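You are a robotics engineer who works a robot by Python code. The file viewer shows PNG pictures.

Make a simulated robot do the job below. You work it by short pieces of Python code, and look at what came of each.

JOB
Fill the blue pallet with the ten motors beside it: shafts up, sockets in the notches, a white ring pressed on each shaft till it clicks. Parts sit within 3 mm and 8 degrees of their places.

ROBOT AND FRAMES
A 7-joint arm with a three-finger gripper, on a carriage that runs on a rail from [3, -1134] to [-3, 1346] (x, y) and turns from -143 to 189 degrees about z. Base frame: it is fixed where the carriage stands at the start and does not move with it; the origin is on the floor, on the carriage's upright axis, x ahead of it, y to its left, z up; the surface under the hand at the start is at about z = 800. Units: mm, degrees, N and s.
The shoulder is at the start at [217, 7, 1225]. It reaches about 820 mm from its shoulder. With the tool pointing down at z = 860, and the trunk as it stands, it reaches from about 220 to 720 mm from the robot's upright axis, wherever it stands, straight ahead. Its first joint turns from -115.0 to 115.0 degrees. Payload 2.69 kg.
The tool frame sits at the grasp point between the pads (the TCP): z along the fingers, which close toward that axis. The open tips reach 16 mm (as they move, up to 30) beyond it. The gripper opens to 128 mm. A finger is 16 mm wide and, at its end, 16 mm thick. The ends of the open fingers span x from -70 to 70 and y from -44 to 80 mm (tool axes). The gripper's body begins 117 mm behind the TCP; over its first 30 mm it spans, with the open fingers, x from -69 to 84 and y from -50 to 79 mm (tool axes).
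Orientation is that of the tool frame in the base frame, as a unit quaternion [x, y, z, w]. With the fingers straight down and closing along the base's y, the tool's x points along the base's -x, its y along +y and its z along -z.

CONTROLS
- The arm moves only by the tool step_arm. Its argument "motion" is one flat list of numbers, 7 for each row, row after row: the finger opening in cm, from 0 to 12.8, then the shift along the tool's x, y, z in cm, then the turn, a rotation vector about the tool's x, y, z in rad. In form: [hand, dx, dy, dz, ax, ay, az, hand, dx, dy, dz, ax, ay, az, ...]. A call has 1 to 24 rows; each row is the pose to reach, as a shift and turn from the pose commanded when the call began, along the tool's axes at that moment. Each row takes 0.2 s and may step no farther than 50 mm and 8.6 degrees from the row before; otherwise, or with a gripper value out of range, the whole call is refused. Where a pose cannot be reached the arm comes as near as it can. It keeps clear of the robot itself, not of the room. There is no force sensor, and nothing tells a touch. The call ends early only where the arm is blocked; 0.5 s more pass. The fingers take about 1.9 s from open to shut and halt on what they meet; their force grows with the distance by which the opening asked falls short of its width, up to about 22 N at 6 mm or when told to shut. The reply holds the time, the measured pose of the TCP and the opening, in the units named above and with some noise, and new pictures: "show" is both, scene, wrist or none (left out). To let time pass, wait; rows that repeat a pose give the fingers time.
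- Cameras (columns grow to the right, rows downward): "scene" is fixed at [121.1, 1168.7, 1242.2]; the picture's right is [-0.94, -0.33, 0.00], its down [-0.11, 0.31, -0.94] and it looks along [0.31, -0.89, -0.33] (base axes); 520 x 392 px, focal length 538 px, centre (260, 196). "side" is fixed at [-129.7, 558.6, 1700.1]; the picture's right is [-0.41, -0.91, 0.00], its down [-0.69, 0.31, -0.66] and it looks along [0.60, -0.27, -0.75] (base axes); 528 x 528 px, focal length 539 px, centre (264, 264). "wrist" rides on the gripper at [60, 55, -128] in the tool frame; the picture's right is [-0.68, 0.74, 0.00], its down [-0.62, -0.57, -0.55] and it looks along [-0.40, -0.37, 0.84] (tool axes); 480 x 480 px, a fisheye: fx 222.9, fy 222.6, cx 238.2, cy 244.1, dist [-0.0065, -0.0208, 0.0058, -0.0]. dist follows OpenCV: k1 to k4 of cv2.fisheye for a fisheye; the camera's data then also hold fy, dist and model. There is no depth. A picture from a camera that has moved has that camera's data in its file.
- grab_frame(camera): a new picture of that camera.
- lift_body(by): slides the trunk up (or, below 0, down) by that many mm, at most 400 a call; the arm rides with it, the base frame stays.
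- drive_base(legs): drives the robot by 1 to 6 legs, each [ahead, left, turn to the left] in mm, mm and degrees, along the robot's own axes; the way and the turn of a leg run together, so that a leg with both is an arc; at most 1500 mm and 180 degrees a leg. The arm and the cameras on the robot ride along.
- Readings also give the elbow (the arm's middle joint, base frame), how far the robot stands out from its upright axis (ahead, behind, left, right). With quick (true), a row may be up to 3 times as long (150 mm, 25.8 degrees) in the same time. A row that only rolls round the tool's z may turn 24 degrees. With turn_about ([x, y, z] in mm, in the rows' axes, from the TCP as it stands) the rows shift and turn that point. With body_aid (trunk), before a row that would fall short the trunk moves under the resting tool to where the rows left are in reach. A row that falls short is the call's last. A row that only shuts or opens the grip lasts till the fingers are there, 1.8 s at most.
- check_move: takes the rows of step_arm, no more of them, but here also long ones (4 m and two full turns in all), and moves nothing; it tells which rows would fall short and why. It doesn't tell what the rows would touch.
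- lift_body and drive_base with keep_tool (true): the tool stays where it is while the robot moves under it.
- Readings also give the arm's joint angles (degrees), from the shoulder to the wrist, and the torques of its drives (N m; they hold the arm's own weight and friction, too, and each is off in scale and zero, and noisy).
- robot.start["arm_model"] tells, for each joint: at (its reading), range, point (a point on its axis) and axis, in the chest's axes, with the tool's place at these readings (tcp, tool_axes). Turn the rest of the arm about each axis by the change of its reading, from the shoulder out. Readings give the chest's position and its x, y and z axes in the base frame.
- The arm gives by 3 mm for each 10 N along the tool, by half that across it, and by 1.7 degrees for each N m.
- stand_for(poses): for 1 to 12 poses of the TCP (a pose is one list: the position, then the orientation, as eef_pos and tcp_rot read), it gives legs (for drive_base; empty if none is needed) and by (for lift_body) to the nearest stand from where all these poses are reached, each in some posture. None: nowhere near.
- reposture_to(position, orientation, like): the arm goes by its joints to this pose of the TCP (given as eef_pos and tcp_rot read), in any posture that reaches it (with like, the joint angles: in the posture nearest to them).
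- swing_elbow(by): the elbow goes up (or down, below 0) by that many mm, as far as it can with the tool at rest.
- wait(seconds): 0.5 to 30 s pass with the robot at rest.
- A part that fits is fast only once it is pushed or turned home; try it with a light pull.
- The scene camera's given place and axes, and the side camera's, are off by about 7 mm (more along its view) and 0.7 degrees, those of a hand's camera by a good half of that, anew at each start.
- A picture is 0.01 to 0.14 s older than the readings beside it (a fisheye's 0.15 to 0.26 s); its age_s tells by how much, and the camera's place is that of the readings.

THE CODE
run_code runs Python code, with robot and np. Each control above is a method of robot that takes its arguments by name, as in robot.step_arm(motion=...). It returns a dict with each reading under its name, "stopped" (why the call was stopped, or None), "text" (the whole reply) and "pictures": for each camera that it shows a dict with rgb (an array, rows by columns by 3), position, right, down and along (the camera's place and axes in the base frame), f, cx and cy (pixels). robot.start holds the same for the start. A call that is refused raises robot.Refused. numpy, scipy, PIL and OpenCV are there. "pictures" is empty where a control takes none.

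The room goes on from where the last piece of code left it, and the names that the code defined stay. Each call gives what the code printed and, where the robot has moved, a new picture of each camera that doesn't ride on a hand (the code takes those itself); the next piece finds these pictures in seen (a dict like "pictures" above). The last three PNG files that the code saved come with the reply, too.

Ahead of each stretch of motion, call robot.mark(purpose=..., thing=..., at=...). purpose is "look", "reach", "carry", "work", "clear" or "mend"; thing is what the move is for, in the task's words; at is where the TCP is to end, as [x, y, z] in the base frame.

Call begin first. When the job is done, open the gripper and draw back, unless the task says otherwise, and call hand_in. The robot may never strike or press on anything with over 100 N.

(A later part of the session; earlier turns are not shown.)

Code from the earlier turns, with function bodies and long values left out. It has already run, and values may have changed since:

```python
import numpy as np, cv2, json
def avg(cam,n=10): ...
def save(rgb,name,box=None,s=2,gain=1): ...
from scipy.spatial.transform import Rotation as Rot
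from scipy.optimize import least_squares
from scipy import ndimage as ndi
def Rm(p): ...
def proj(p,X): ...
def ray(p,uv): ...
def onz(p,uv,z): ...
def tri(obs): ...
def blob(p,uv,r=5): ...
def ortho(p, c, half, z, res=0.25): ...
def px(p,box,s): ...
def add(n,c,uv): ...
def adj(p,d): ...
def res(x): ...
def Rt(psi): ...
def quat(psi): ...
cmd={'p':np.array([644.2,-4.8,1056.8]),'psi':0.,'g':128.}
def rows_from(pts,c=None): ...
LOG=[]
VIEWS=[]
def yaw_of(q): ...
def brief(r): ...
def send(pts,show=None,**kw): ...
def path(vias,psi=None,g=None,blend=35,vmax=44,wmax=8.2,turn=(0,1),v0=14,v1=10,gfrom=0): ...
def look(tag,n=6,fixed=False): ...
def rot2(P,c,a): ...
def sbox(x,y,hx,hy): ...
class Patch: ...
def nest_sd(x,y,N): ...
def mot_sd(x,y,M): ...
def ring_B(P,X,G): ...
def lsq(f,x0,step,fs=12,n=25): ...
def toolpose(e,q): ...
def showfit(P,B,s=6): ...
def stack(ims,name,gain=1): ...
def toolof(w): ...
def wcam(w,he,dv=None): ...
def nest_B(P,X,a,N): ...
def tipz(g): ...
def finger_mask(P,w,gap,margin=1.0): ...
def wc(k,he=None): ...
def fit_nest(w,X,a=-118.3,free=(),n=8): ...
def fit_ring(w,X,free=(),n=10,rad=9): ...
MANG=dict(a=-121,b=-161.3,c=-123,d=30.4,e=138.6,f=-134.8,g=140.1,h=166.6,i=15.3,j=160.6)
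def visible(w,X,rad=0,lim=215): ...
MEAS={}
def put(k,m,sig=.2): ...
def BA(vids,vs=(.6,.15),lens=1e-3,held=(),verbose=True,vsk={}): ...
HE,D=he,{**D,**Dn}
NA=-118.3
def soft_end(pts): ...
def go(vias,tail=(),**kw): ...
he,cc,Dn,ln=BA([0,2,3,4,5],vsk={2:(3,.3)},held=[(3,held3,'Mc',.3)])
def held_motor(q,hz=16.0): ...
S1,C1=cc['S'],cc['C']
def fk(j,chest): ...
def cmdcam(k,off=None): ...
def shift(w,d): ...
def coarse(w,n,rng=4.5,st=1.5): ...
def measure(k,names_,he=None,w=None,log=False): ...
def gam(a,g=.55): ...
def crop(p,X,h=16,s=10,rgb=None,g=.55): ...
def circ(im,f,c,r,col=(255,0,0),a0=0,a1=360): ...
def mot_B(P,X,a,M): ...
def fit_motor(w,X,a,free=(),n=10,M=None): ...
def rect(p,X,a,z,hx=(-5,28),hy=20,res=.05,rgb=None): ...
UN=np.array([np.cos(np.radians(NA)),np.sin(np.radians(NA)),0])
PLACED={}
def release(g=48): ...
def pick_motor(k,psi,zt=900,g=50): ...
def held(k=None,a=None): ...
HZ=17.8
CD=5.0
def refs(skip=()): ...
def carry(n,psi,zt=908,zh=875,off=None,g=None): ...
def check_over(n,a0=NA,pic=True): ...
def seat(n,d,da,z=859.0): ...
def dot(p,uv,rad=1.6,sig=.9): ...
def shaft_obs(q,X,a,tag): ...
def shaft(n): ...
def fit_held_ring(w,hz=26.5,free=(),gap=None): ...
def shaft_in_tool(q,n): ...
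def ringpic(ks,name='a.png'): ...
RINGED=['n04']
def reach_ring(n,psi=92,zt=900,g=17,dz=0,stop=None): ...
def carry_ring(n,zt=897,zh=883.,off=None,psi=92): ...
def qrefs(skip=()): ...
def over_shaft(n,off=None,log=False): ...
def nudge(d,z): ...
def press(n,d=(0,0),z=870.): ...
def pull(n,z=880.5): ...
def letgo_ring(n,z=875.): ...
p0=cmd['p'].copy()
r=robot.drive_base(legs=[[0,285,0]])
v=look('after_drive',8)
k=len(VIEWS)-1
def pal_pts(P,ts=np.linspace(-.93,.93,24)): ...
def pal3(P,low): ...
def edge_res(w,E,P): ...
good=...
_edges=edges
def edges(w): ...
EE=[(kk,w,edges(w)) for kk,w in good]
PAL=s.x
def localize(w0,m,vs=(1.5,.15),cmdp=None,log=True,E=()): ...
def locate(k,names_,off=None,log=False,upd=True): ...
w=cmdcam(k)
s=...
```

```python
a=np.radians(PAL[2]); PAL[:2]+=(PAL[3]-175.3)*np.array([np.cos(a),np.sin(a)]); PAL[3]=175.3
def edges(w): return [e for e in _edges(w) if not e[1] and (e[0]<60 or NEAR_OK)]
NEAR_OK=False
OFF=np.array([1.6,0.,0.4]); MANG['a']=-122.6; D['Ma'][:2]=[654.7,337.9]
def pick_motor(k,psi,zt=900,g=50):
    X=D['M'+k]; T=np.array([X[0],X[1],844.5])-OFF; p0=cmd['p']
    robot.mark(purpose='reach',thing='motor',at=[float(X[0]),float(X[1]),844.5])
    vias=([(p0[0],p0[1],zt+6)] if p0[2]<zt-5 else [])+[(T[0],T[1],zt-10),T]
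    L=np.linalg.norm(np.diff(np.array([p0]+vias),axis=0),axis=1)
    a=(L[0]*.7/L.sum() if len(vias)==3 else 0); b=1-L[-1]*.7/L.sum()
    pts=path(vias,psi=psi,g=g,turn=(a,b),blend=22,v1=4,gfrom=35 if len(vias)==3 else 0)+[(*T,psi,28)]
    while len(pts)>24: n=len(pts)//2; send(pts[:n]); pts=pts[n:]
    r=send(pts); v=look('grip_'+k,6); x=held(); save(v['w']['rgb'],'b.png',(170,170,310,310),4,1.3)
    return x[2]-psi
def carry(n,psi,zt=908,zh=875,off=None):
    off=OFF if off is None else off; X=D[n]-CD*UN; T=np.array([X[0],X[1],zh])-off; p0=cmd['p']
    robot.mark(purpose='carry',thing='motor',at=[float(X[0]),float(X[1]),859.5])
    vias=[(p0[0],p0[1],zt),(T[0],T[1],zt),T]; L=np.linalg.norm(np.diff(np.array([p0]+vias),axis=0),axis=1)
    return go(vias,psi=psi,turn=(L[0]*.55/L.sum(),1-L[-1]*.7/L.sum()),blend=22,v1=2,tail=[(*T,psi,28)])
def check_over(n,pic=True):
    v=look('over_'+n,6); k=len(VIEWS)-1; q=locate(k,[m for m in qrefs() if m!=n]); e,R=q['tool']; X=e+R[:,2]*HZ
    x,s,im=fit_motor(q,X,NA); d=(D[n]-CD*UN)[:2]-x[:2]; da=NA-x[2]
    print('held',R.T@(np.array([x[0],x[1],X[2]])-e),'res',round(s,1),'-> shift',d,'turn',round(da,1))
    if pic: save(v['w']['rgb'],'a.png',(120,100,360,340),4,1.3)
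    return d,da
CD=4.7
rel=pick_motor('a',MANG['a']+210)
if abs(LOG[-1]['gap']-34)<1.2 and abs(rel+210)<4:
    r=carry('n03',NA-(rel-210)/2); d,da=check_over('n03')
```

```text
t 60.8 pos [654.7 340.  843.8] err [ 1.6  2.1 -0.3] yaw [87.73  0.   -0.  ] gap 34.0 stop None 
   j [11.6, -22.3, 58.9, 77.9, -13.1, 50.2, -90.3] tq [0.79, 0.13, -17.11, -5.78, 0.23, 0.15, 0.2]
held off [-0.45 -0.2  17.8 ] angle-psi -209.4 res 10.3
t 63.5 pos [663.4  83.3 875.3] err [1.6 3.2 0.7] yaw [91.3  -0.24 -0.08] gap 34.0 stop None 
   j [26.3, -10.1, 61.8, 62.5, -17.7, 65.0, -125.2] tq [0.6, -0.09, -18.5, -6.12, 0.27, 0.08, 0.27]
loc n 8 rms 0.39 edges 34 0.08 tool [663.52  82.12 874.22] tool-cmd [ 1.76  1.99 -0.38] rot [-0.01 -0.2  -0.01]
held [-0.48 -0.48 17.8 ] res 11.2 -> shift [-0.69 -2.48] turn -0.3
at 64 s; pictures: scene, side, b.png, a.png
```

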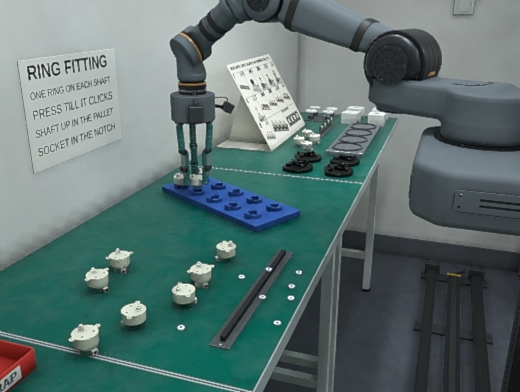

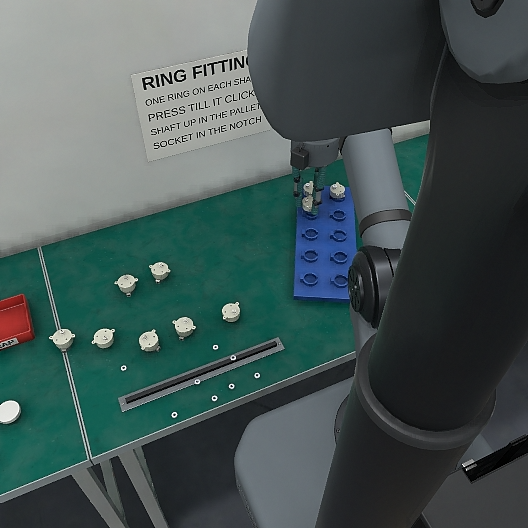

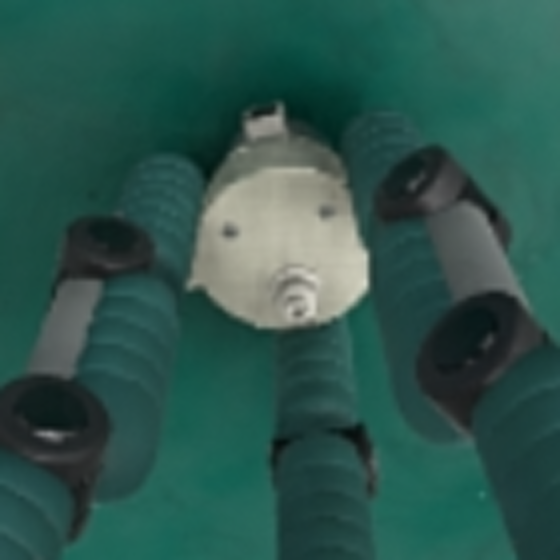

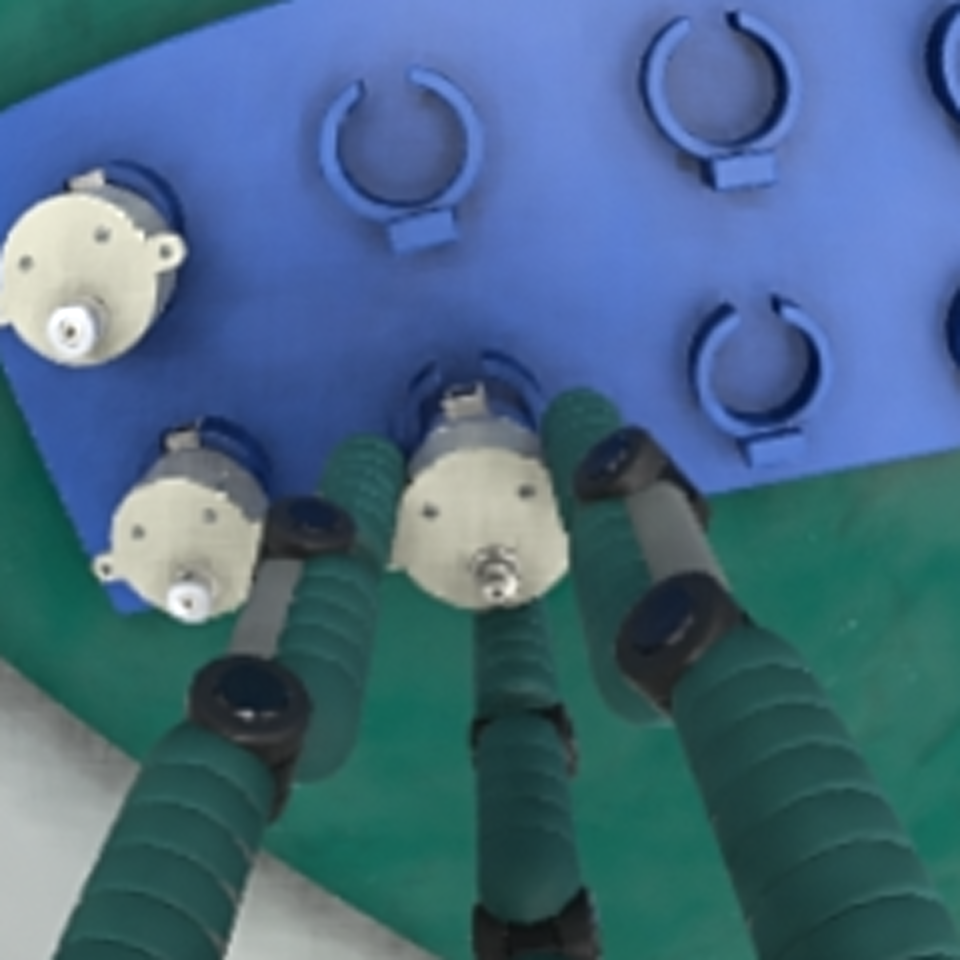

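```python
def seat(n,d,da,z=859.0):
    p0=cmd['p'].copy(); x,y=p0[0]+d[0],p0[1]+d[1]; ps=cmd['psi']+da
    zs=[p0[2]-1.5,p0[2]-4.5,p0[2]-8.5,z+3,z+.4,z]
    r=send([(x,y,zz,ps,28) for zz in zs])
    v=look('in_'+n,6); k=len(VIEWS)-1; q=locate(k,[m for m in qrefs() if m!=n],off=np.array([OFF[0],OFF[1],LOG[-1]['e'][2]-z])); e,R=q['tool']; X=e+R[:,2]*HZ
    x,s,im=fit_motor(q,X,NA); dd=x[:2]-D[n][:2]
    print('motor top z',X[2].round(1),'along',(-dd@UN[:2]).round(2),'across',np.cross(UN[:2],dd).round(2),'angle',round(x[2],1))
    D['Q'+n]=np.array([x[0]+.5*UN[0],x[1]+.5*UN[1],842.0]); MANG[n]=x[2]
    save(v['w']['rgb'],'a.png',(170,170,310,310),5,1.3); return X[2]
OFF=np.array([1.6,1.7,0.4]); CD=4.9
z=seat('n03',d-.2*UN[:2],da)
```

```text
t 64.9 pos [663.3  80.3 859.4] err [2.1 2.5 0.4] yaw [91.13 -0.24 -0.08] gap 34.0 stop None 
   j [26.4, -9.9, 63.8, 62.0, -17.1, 63.2, -124.9] tq [0.5, 0.19, -17.64, -6.27, 0.13, 0.12, 0.17]
loc n 7 rms 0.07 edges 32 0.05 tool [663.66  79.5  859.66] tool-cmd [2.5  1.68 0.66] rot [-0.01 -0.15  0.26]
motor top z 841.9 along 4.94 across 0.74 angle -118.7
at 65 s; pictures: scene, side, a.png
```

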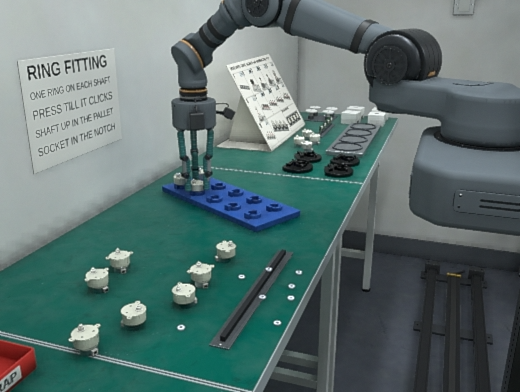

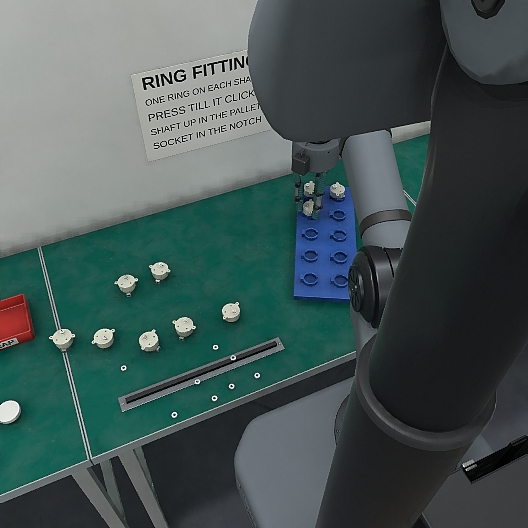

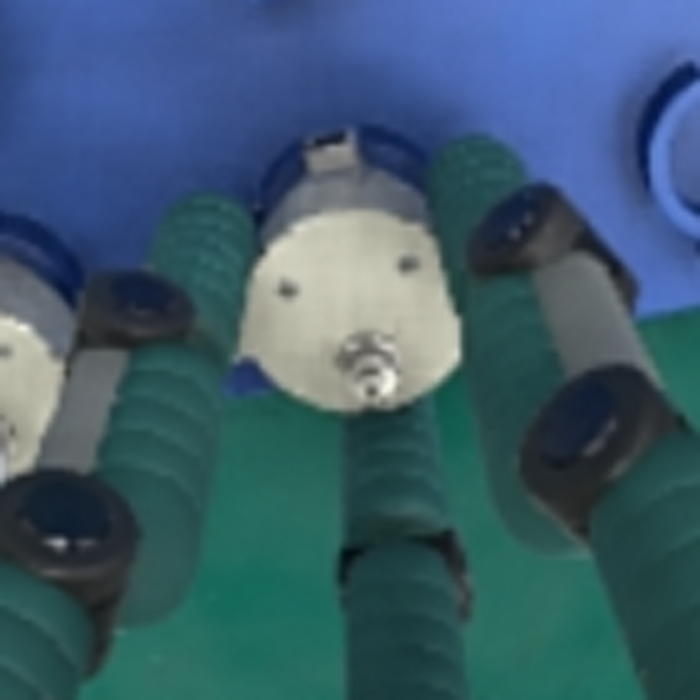

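```python
def held(k=None,a=None):
    k=len(VIEWS)-1 if k is None else k; q=cmdcam(k); e,R=q['tool']; X=e+R[:,2]*HZ; x,s,im=fit_motor(q,X,cmd['psi']+REL)
    print('held off',R.T@(np.array([x[0],x[1],X[2]])-e),'angle-psi',round(x[2]-VIEWS[k]['psi'],1),'res',round(s,1)); return x
def motor_cycle(m,n,rel0=-210):
    global REL
    REL=rel0; psi=(MANG[m]-rel0+180)%360-180
    rel=pick_motor(m,psi)
    if abs(LOG[-1]['gap']-34)>1.2 or abs(rel-rel0)>4: print('CHECK GRIP'); return None
    carry(n,NA-(rel+rel0)/2); return check_over(n)
HZ=17.4; CD=4.7
PLACED['n03']='a'; release(46)
MANG['d']=30.9
res=motor_cycle('d','n13',-90)
```

```text
t 65.7 pos [662.6  80.7 858.4] err [ 1.4  2.9 -0.6] yaw [91.3  -0.24 -0.08] gap 46.1 stop None 
   j [26.4, -9.9, 63.9, 62.0, -17.1, 63.0, -124.9] tq [0.64, -0.25, -18.45, -5.69, 0.26, 0.08, 0.24]
t 69.2 pos [472.9 353.6 844.9] err [1.  1.8 0.8] yaw [121.08  -0.06   0.1 ] gap 34.9 stop None 
   j [16.8, -39.5, 40.5, 130.2, -2.5, 10.6, -101.1] tq [0.73, 0.16, -12.2, -3.11, 0.22, 0.21, 0.19]
held off [-0.89 -0.04 17.4 ] angle-psi -90.4 res 12.0
t 74.1 pos [634.3  22.4 875.4] err [2.7 0.3 0.8] yaw [-28.02  -0.33  -0.08] gap 34.9 stop None 
   j [23.0, 2.3, 59.8, 66.9, -16.6, 61.8, -14.1] tq [0.71, 0.04, -18.36, -6.13, 0.31, 0.19, 0.17]
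loc n 6 rms 0.29 edges 20 0.08 tool [634.5   22.95 874.29] tool-cmd [ 2.89  0.83 -0.31] rot [-0.14 -0.26  0.28]
held [-1.84 -0.04 17.41] res 13.4 -> shift [-2.97  1.81] turn 0.9
at 74 s; pictures: scene, side, b.png, a.png
```

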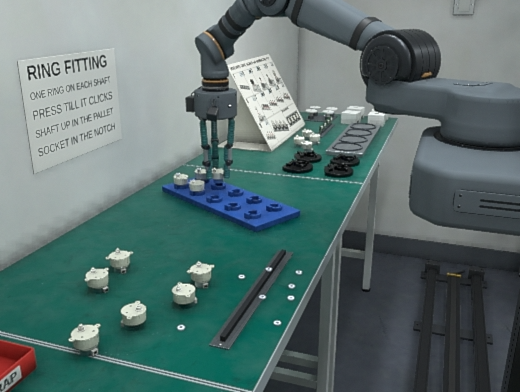

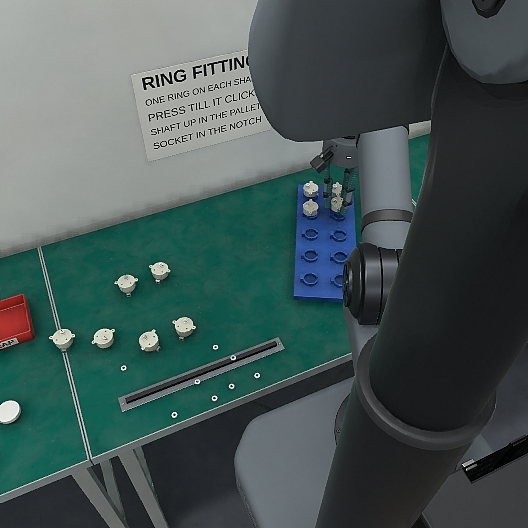

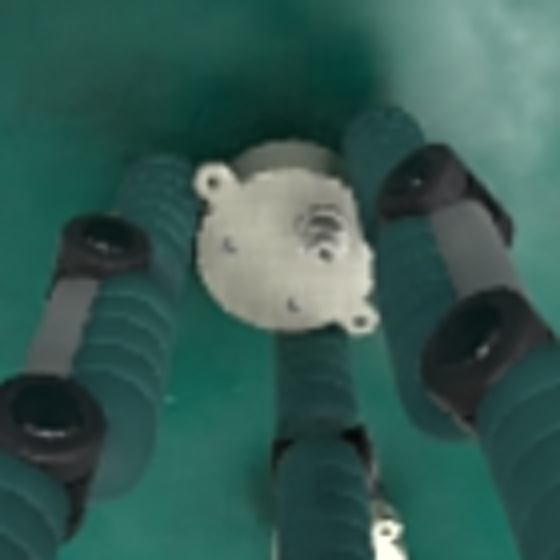

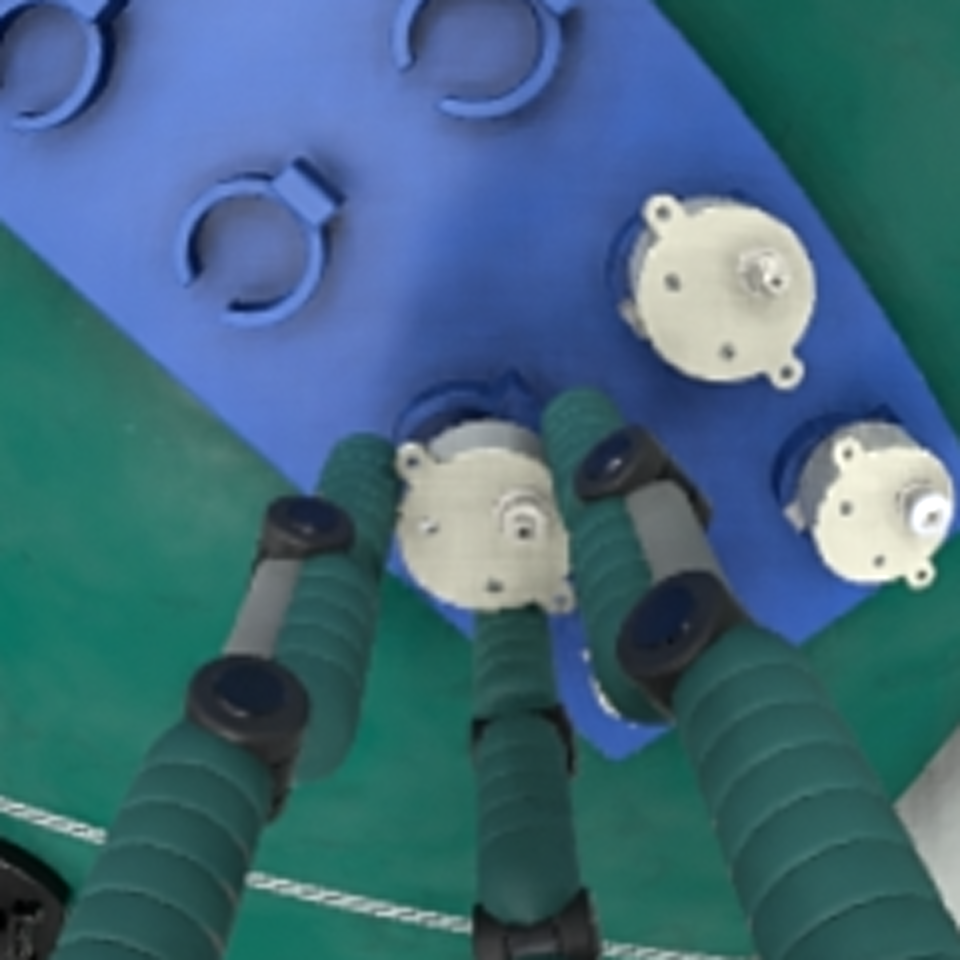

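```python
k=len(VIEWS)-1
ims=[cv2.resize(np.asarray(VIEWS[kk]['w']['rgb'][198:262,210:274],np.float32),None,fx=11,fy=11,interpolation=cv2.INTER_CUBIC)*g for kk,g in ((k-1,1.3),(k,1.2))]
stack([np.concatenate(ims,1)],'a.png')
for kk in (k-1,k):
    q=cmdcam(kk); e,R=q['tool']; X=e+R[:,2]*HZ; x,s,im=fit_motor(q,X,VIEWS[kk]['psi']-90,['R','e','hb'],n=20); print(R.T@(np.array([x[0],x[1],X[2]])-e),x[2]-VIEWS[kk]['psi'],x[3:],s)
    shaft_obs(q,np.array([x[0],x[1],X[2]]),x[2],'d')
save(im,'b.png',None,1,1.2)
C=avg('scene',10); im,f=crop(C1,VIEWS[k]['q_']['tool'][0]-[0,0,32],20,18,rgb=C['rgb'],g=.8); save(im,'c.png',None,1)
```

```text
[-0.51 -0.02 17.4 ] -90.3442901463865 [17.48 20.65 12.87] 11.067043121143818
d uv-guess [-0.09  0.79] str 44.6 at 8.5: -7.83 0.46 slope -0.34 -0.47
[-1.44  0.2  17.4 ] -89.88009353250226 [18.11 21.27 12.62] 12.35865994689845
d uv-guess [-1.33 -0.51] str 53.8 at 8.5: -7.86 -0.96 slope -0.33 -0.48
at 74 s; pictures: a.png, b.png, c.png
```

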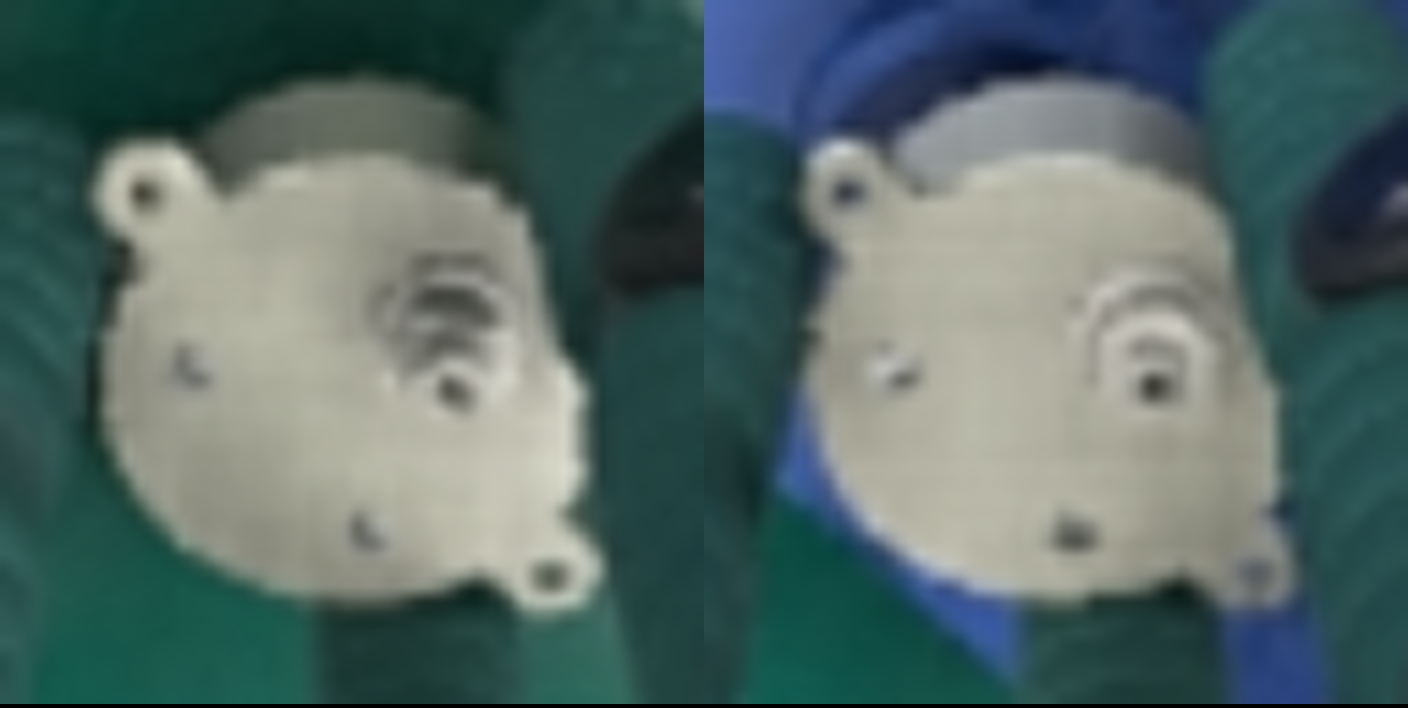

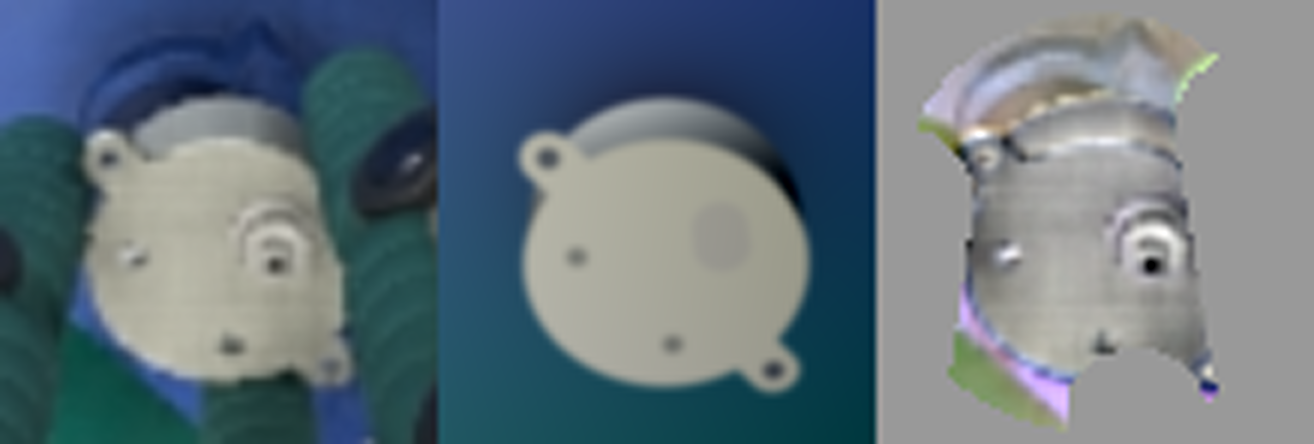

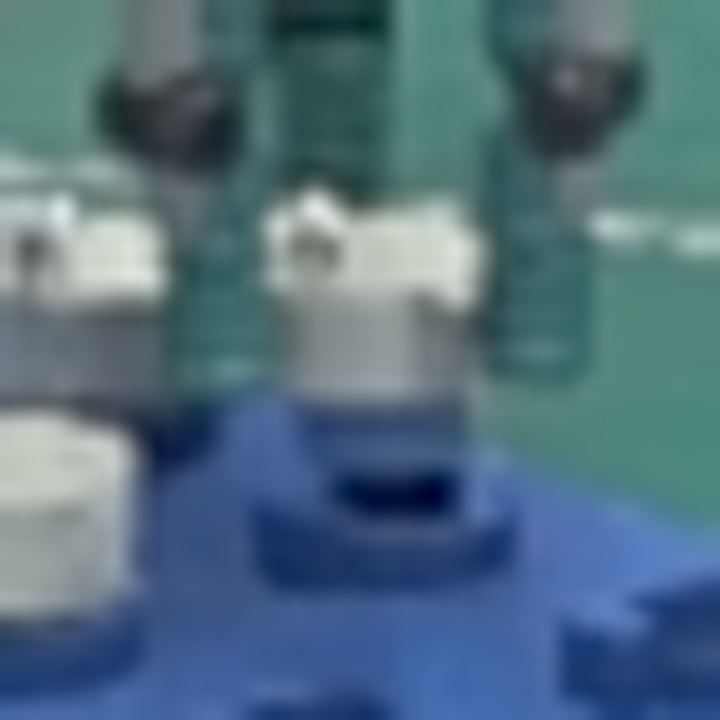

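```python
q=VIEWS[k]['q_']; e,R=q['tool']
E=[onz(q,dot(q,px(p,(210,198),11))[0],e[2]-HZ) for p in ((144,190),(551,573))]; c=(E[0]+E[1])/2
a=np.degrees(np.arctan2(*(E[1]-E[0])[[1,0]]))-90; print(c,R.T@(c-e),np.linalg.norm(E[0]-E[1]),a)
d=(D['n13']-CD*UN-c)[:2]; print(d)
OFF=np.array([2.2,1.,0.4])
z=seat('n13',d,float(np.clip(NA-a,-1.5,1.5)))
```

```text
[635.46  22.54 856.89] [-0.96  0.09 17.41] 41.920265937130466 -117.59537178902673
[-2.26  1.28]
t 75.5 pos [633.2  24.4 867.7] err [3.8 1.  8.7] yaw [-28.6   -0.89   0.25] gap 34.6 stop None 
   j [22.9, 2.6, 60.6, 67.7, -15.3, 59.7, -13.2] tq [1.6, 0.79, -8.79, -1.9, 0.0, 0.37, 0.17]
loc n 6 rms 0.14 edges 21 0.07 tool [632.96  24.97 866.52] tool-cmd [3.61 1.57 7.52] rot [ 0.02 -0.83  0.22]
motor top z 849.1 along 5.16 across 0.79 angle -117.2
at 76 s; pictures: scene, side, a.png
```

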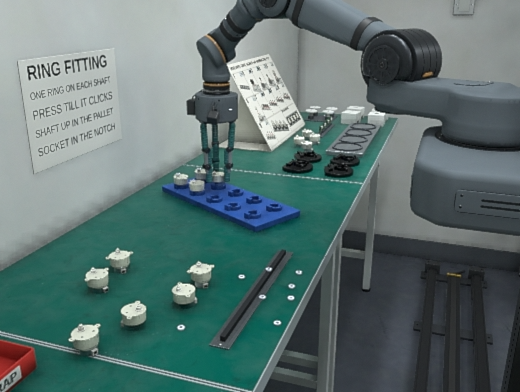

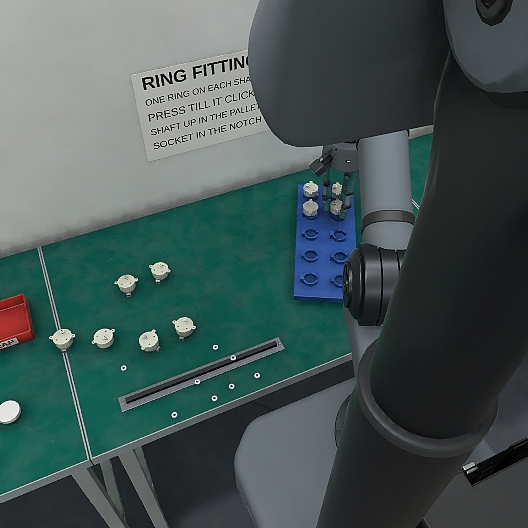

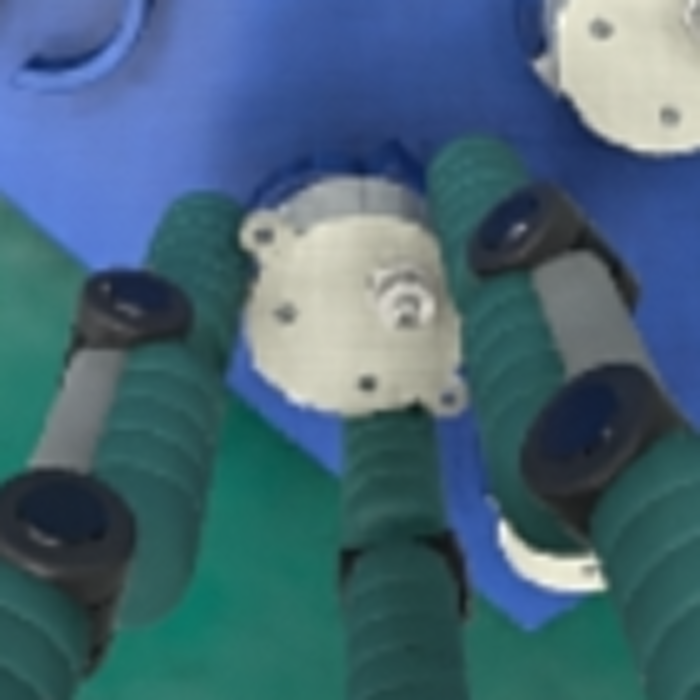

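```python
KP=np.array([[0,-20.7,0],[0,20.7,0],[7.05,-9,0.2],[7.05,9,0.2],[-8,0,9.]])
def pose6(q,X,a,g=None,use=(0,1,2,3,4)):
    def pts(x,K=KP): return x[:3]+Rot.from_euler('ZYX',[x[5],x[4],x[3]],degrees=True).apply(K)
    x0=np.r_[X,0,0,a]; use=list(use)
    G=proj(q,pts(x0)) if g is None else np.array(g); uv=np.array([dot(q,u,1.5)[0] for u in G])
    s=least_squares(lambda x:np.r_[((proj(q,pts(x))-uv)[use]/np.array([.15,.15,.3,.3,.2])[use,None]).ravel(),x[3:5]/5,(x[2]-X[2])/1.5],x0)
    can=pts(s.x,np.array([[4.2,0,-27.4]]))[0]; n=pts(s.x,np.array([[0,0,1.]]))[0]-s.x[:3]
    print('top',s.x[:3],'yaw',s.x[5].round(1),'normal tilt deg',n[:2]*57.3,'can bottom',can,'res',(proj(q,pts(s.x))-uv).std().round(2)); return s.x,can
k=len(VIEWS)-1
for kk,g in ((k-1,[px(p,(210,198),11) for p in ((144,190),(551,573),(190,370),(370,533),(449,386))]),(k,[px(p,(170,170),5) for p in ((263,235),(448,398),(287,314),(368,384),(408,308))])):
    q=VIEWS[kk]['q_']; e,R=q['tool']; print('tool',e,'tilt',R[:2,2]*57.3); x,can=pose6(q,e+R[:,2]*HZ,-118,g); print('can-nest',can-D['n13'])
for kk,tag in enumerate([v['tag'] for v in VIEWS]):
    if tag in('over_n03','in_n03','over_n14','in_n14','in_n04','over_n04') and 'q_' in VIEWS[kk]:
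        q=VIEWS[kk]['q_']; e,R=q['tool']; print(tag,end=' '); x,can=pose6(q,e+R[:,2]*(16.2 if 'n04' in tag else HZ),-118.3,use=(2,3,4)); print('   can-nest',can-D[tag[-3:]])
```

```text
tool [634.5   22.95 874.29] tilt [ 0.26 -0.14]
top [635.42  22.61 857.21] yaw -117.1 normal tilt deg [-0.88  0.99] can bottom [633.93  18.4  829.86] res 0.35
can-nest [ 2.95 -1.29  7.34]
tool [632.96  24.97 866.52] tilt [0.83 0.02]
top [634.38  23.03 847.21] yaw -117.4 normal tilt deg [ 7.26 12.2 ] can bottom [629.03  13.59 821.7 ] res 0.23
can-nest [-1.95 -6.1  -0.81]
over_n04 top [719.03  43.59 867.71] yaw -117.9 normal tilt deg [0.7  3.91] can bottom [716.73  38.02 840.65] res 0.81
   can-nest [-2.53 -6.84 18.14]
in_n04 top [722.56  49.67 841.8 ] yaw -118.1 normal tilt deg [0.43 3.46] can bottom [720.38  44.32 814.69] res 0.75
   can-nest [ 1.12 -0.53 -7.83]
over_n14 top [692.61  -6.73 854.49] yaw -117.1 normal tilt deg [0.87 2.12] can bottom [690.28 -11.48 827.28] res 0.73
   can-nest [ 1.2  -0.01  4.77]
in_n14 top [691.29  -6.66 841.33] yaw -117.2 normal tilt deg [0.29 2.01] can bottom [689.23 -11.36 814.08] res 0.76
   can-nest [ 0.15  0.11 -8.43]
over_n03 top [664.04  82.35 856.55] yaw -117.9 normal tilt deg [-0.15  2.92] can bottom [662.15  77.25 829.37] res 0.81
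   can-nest [1.02 1.26 6.85]
in_n03 top [664.2   79.76 841.79] yaw -118.0 normal tilt deg [0.2  3.48] can bottom [662.14  74.39 814.67] res 0.73
   can-nest [ 1.01 -1.6  -7.84]
at 76 s; pictures: none, as the robot has not moved
```

```python
robot.mark(purpose='mend',thing='motor',at=[float(D['n13'][0]+2.2),float(D['n13'][1]+4.1),859.5])
p0=cmd['p'].copy(); Cpress=avg('scene',10)['rgb']
r=send([(p0[0]+dx,p0[1],z,cmd['psi'],28) for dx,z in ((0,866),(.5,870),(.6,870.5),(.6,870.5),(.6,870.5))])
v=look('above_n13',10,True); k=len(VIEWS)-1; q=locate(k,[m for m in qrefs() if m!='n13'],off=np.array([2.8,1,-.5]))
ims=[cv2.resize(np.asarray(VIEWS[kk]['w']['rgb'][192:258,210:274],np.float32),None,fx=7.5,fy=7.5,interpolation=cv2.INTER_CUBIC)*1.2 for kk in (k-2,k-1,k)]
stack([np.concatenate(ims,1)],'a.png')
ims=[crop(C1,D['n13']+[0,0,10],15,16,rgb=a,g=.7)[0] for a in (C['rgb'],Cpress,v['C'])]; stack([np.concatenate(ims,1)],'c.png')
```

```text
t 76.6 pos [631.8  25.7 870.9] err [1.8 2.3 0.4] yaw [-28.6   -0.31   0.28] gap 34.6 stop None 
   j [22.8, 2.5, 60.0, 67.9, -16.0, 60.7, -13.2] tq [0.77, 0.1, -17.7, -5.76, 0.33, 0.08, 0.21]
loc n 6 rms 0.11 edges 21 0.08 tool [632.1   25.04 869.06] tool-cmd [ 2.15  1.64 -1.44] rot [-0.03 -0.21  0.29]
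at 77 s; pictures: scene, side, a.png, c.png
```

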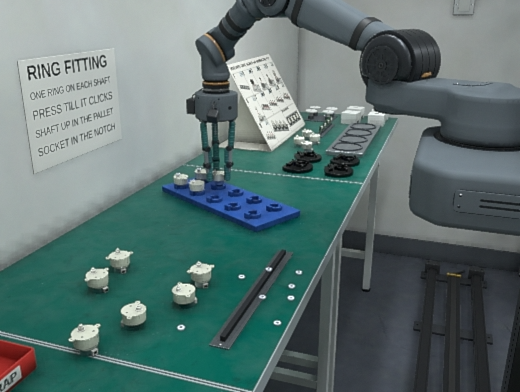

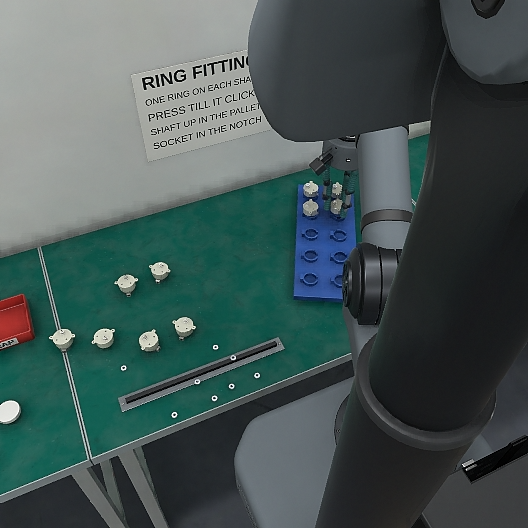

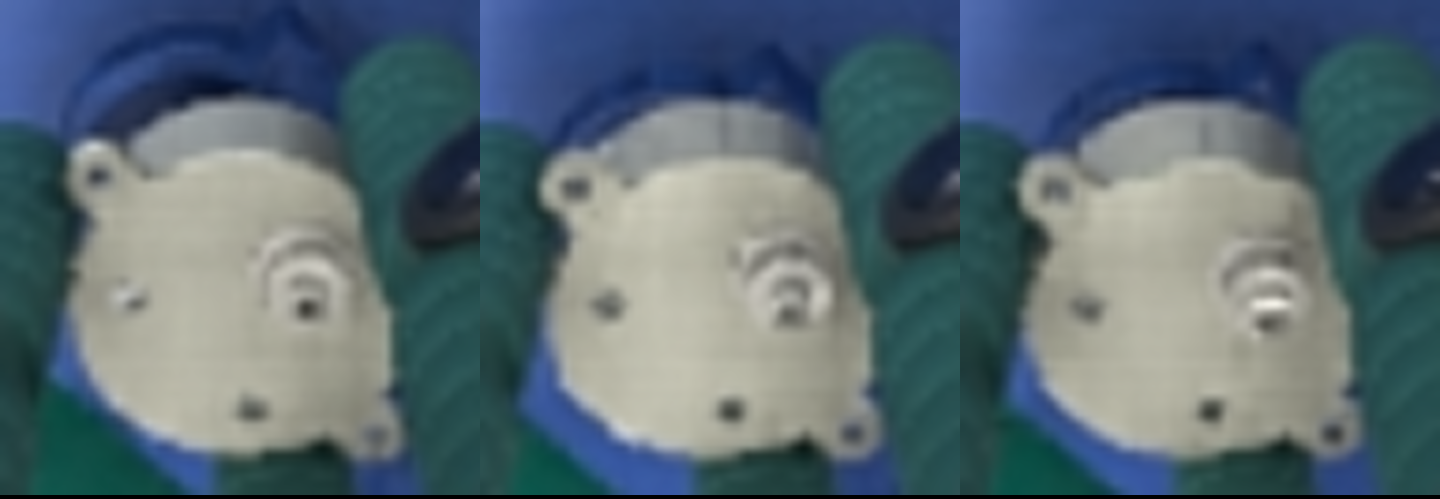

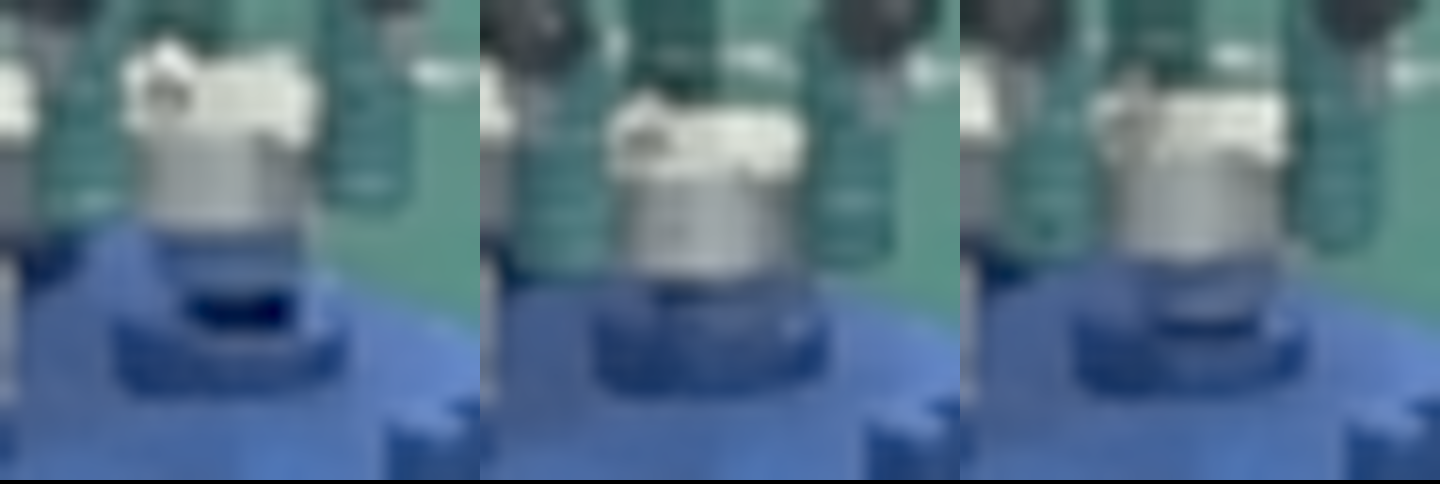

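```python
KP[4]=[-8.05,0,8.6]; KP[0,1]=-20.75; KP[1,1]=20.75
G={k-3:[px(p,(210,198),11) for p in ((147,190),(550,575),(190,367),(367,530),(452,390))],
   k-2:[px(p,(210,198),11) for p in ((144,190),(551,573),(195,370),(370,533),(449,386))],
   k-1:[px(p,(210,192),7.5) for p in ((96,187),(373,433),(128,306),(251,410),(309,315))],
   k:[px(p,(210,192),7.5) for p in ((95,188),(373,432),(127,308),(251,411),(308,322))]}
def pose6(q,X,a,uv,use=(0,1,2,3,4)):
    def pts(x,K=KP): return x[:3]+Rot.from_euler('ZYX',[x[5],x[4],x[3]],degrees=True).apply(K)
    use=list(use); uv=np.array(uv)
    s=least_squares(lambda x:np.r_[((proj(q,pts(x))-uv)[use]/np.array([.2,.2,.35,.35,.3])[use,None]).ravel(),x[3:5]/6,(x[2]-X[2])/1.5],np.r_[X,0,0,a])
    can=pts(s.x,np.array([[4.2,0,-27.4]]))[0]; n=pts(s.x,np.array([[0,0,1.]]))[0]-s.x[:3]
    print('top',s.x[:3],'yaw',s.x[5].round(1),'tilt',n[:2]*57.3,'can',can,'res',(proj(q,pts(s.x))-uv).std().round(2)); return s.x,can
for kk in G:
    q=VIEWS[kk].get('q_') or cmdcam(kk); e,R=q['tool']; print(VIEWS[kk]['tag'],'tool',e); x,can=pose6(q,e+R[:,2]*HZ,VIEWS[kk]['psi']-90,G[kk]); print('  top in tool',R.T@(x[:3]-e),'can-nest',can-D['n13'])
q=VIEWS[k]['q_']
for n in ('n12','n02'): print(n,fit_nest(q,D[n])[0]-np.r_[D[n][:2],NA])
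ims=[]
for a in (v['C'],):
    im,f=crop(C1,D['n13']+[0,0,10],15,30,rgb=a,g=.7); circ(im,f,D['n13'],16.2,(0,255,0)); circ(im,f,can,12.2); circ(im,f,x[:3],17.8,(255,255,0)); save(im,'c.png',None,1)
```

```text
grip_d tool [474.12 352.76 844.5 ]
top [473.48 352.98 828.03] yaw 30.4 tilt [1.13 0.93] can [476.56 354.66 800.53] res 0.09
  top in tool [-0.52  0.44 16.47] can-nest [-154.42  334.97  -21.99]
over_n13 tool [634.5   22.95 874.29]
top [635.32  22.76 857.21] yaw -117.5 tilt [-1.1 -0.3] can [633.91  19.18 829.76] res 0.11
  top in tool [-0.73  0.22 17.08] can-nest [ 2.93 -0.51  7.24]
in_n13 tool [632.96  24.97 866.52]
top [633.96  24.19 849.45] yaw -118.1 tilt [ 2.08 -1.21] can [630.99  21.07 822.07] res 0.08
  top in tool [-1.04 -0.33 17.08] can-nest [ 0.    1.38 -0.45]
above_n13 tool [632.1   25.04 869.06]
top [632.77  24.6  852.84] yaw -118.3 tilt [ 2.55 -3.51] can [629.56  22.58 825.38] res 0.19
  top in tool [-0.74 -0.09 16.22] can-nest [-1.42  2.89  2.87]
n12 [-0.1   0.18  0.52]
n02 [ 0.13 -0.19  0.67]
at 77 s; pictures: c.png
```

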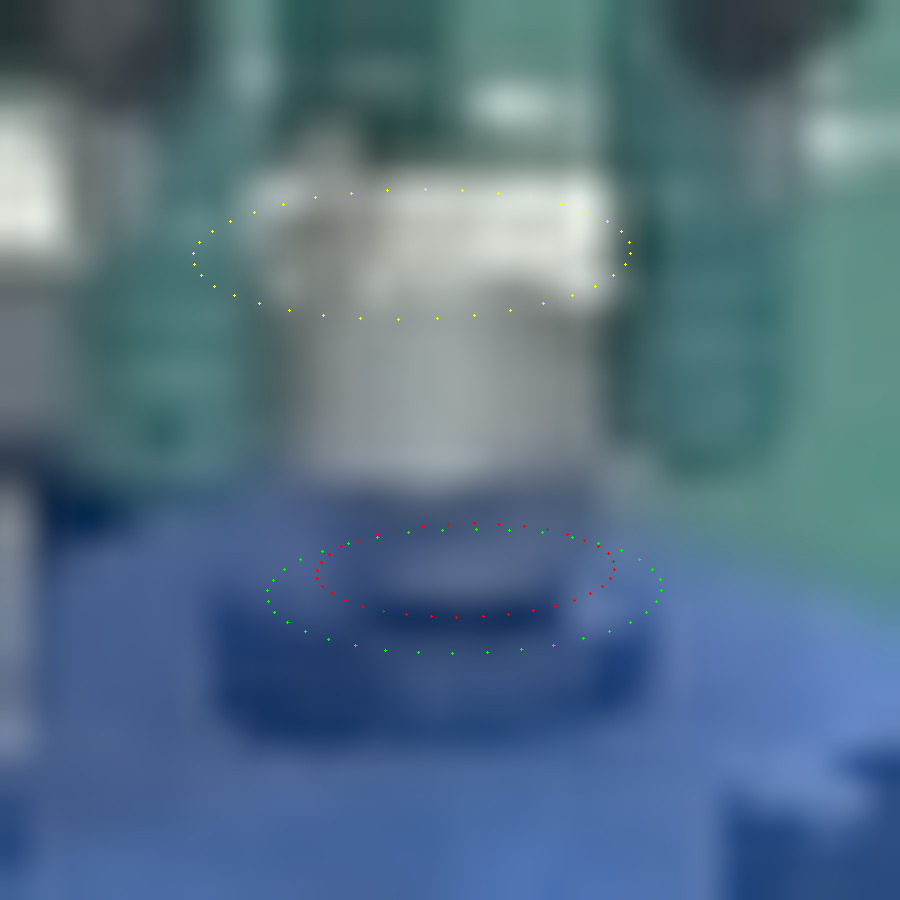

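```python
p0=cmd['p'].copy(); x,y=p0[0]+1.1,p0[1]-2.3
r=send([(x,y,z,cmd['psi']-.3,28) for z in (870,868,865.5,863,862.5,862.5)])
v=look('into_n13',8,True); k=len(VIEWS)-1; q=locate(k,[m for m in qrefs() if m!='n13'],off=np.array([2.6,1.5,LOG[-1]['e'][2]-862.5]))
save(v['w']['rgb'],'a.png',(200,185,285,265),9,1.3)
```

```text
t 77.9 pos [634.5  23.7 862.1] err [ 3.4  2.6 -0.4] yaw [-28.71  -0.31   0.28] gap 34.6 stop None 
   j [22.9, 2.6, 61.5, 66.5, -15.9, 60.5, -13.3] tq [0.74, 0.06, -18.31, -5.84, 0.25, 0.14, 0.23]
loc n 6 rms 0.11 edges 21 0.09 tool [633.51  21.95 861.14] tool-cmd [ 2.46  0.85 -1.36] rot [-0.01 -0.26  0.54]
at 78 s; pictures: scene, side, a.png
```

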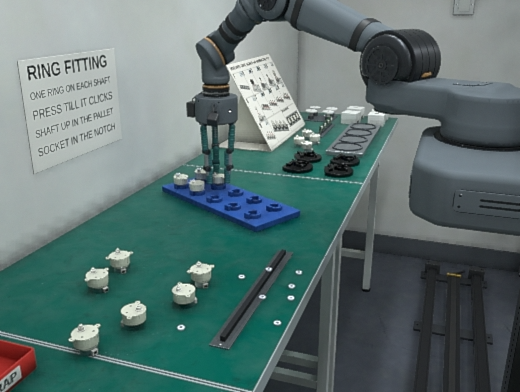

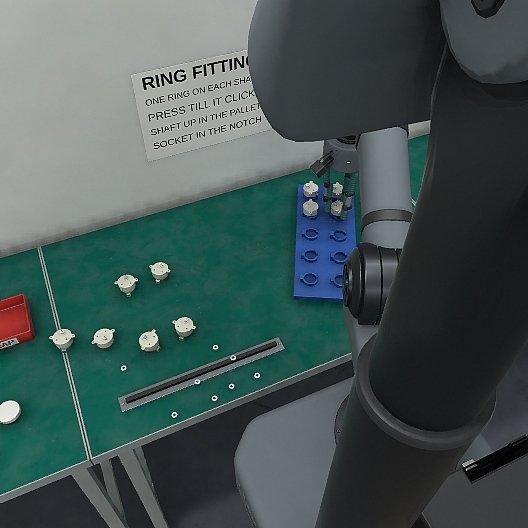

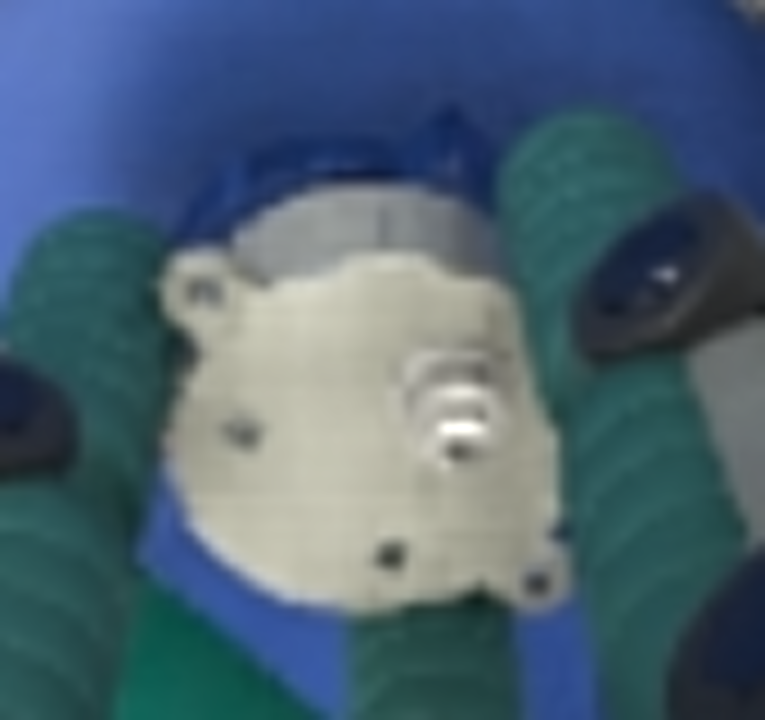

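```python
robot.mark(purpose='carry',thing='motor',at=[633.,23.,858.])
p0=cmd['p'].copy(); r=send([(p0[0]-.2,p0[1]+.4,z,cmd['psi'],28) for z in (860,858.5)])
PLACED['n13']='d'; D['Qn13']=np.r_[(D['n13']-4.3*UN)[:2],842.]; MANG['n13']=NA
release(46)
HZ=16.9; OFF=np.array([1.7,1.4,0.0])
res=motor_cycle('e','n02')
```

```text
t 78.6 pos [633.1  24.2 859.1] err [2.2 2.7 0.6] yaw [-28.71  -0.55  -0.14] gap 34.6 stop None 
   j [22.8, 2.7, 61.6, 67.3, -15.6, 59.1, -12.8] tq [0.1, 0.25, -16.48, -4.89, 0.4, 0.71, 0.26]
t 79.4 pos [632.   23.9 858.7] err [1.1 2.4 0.2] yaw [-29.18   0.05   0.25] gap 45.6 stop None 
   j [22.8, 2.6, 62.1, 66.4, -16.0, 60.4, -12.7] tq [0.84, 0.02, -17.57, -6.25, 0.25, 0.24, 0.18]
t 83.9 pos [479.3 450.5 845.7] err [1.9 2.5 1.2] yaw [-11.14  -0.09  -0.24] gap 34.4 stop None 
   j [-16.0, -8.0, 40.7, 127.9, -4.1, 13.1, 32.6] tq [0.64, 0.11, -12.13, -3.21, 0.28, 0.09, 0.21]
held off [ 0.29  1.04 16.9 ] angle-psi -209.7 res 9.5
t 87.6 pos [604.7 111.4 873. ] err [ 1.2  1.5 -2. ] yaw [91.62 -0.16  0.  ] gap 34.4 stop None 
   j [27.9, -13.7, 50.0, 89.8, -12.0, 46.5, -118.0] tq [-0.39, -0.18, -16.08, -6.04, 0.37, -0.25, 0.23]
loc n 9 rms 0.2 edges 31 0.08 tool [605.78 111.06 873.46] tool-cmd [ 2.25  1.19 -1.54] rot [ 0.06 -0.16  0.21]
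held [-1.32 -1.49 16.91] res 17.7 -> shift [-2.05 -1.18] turn 4.7
at 88 s; pictures: scene, side, b.png, a.png
```

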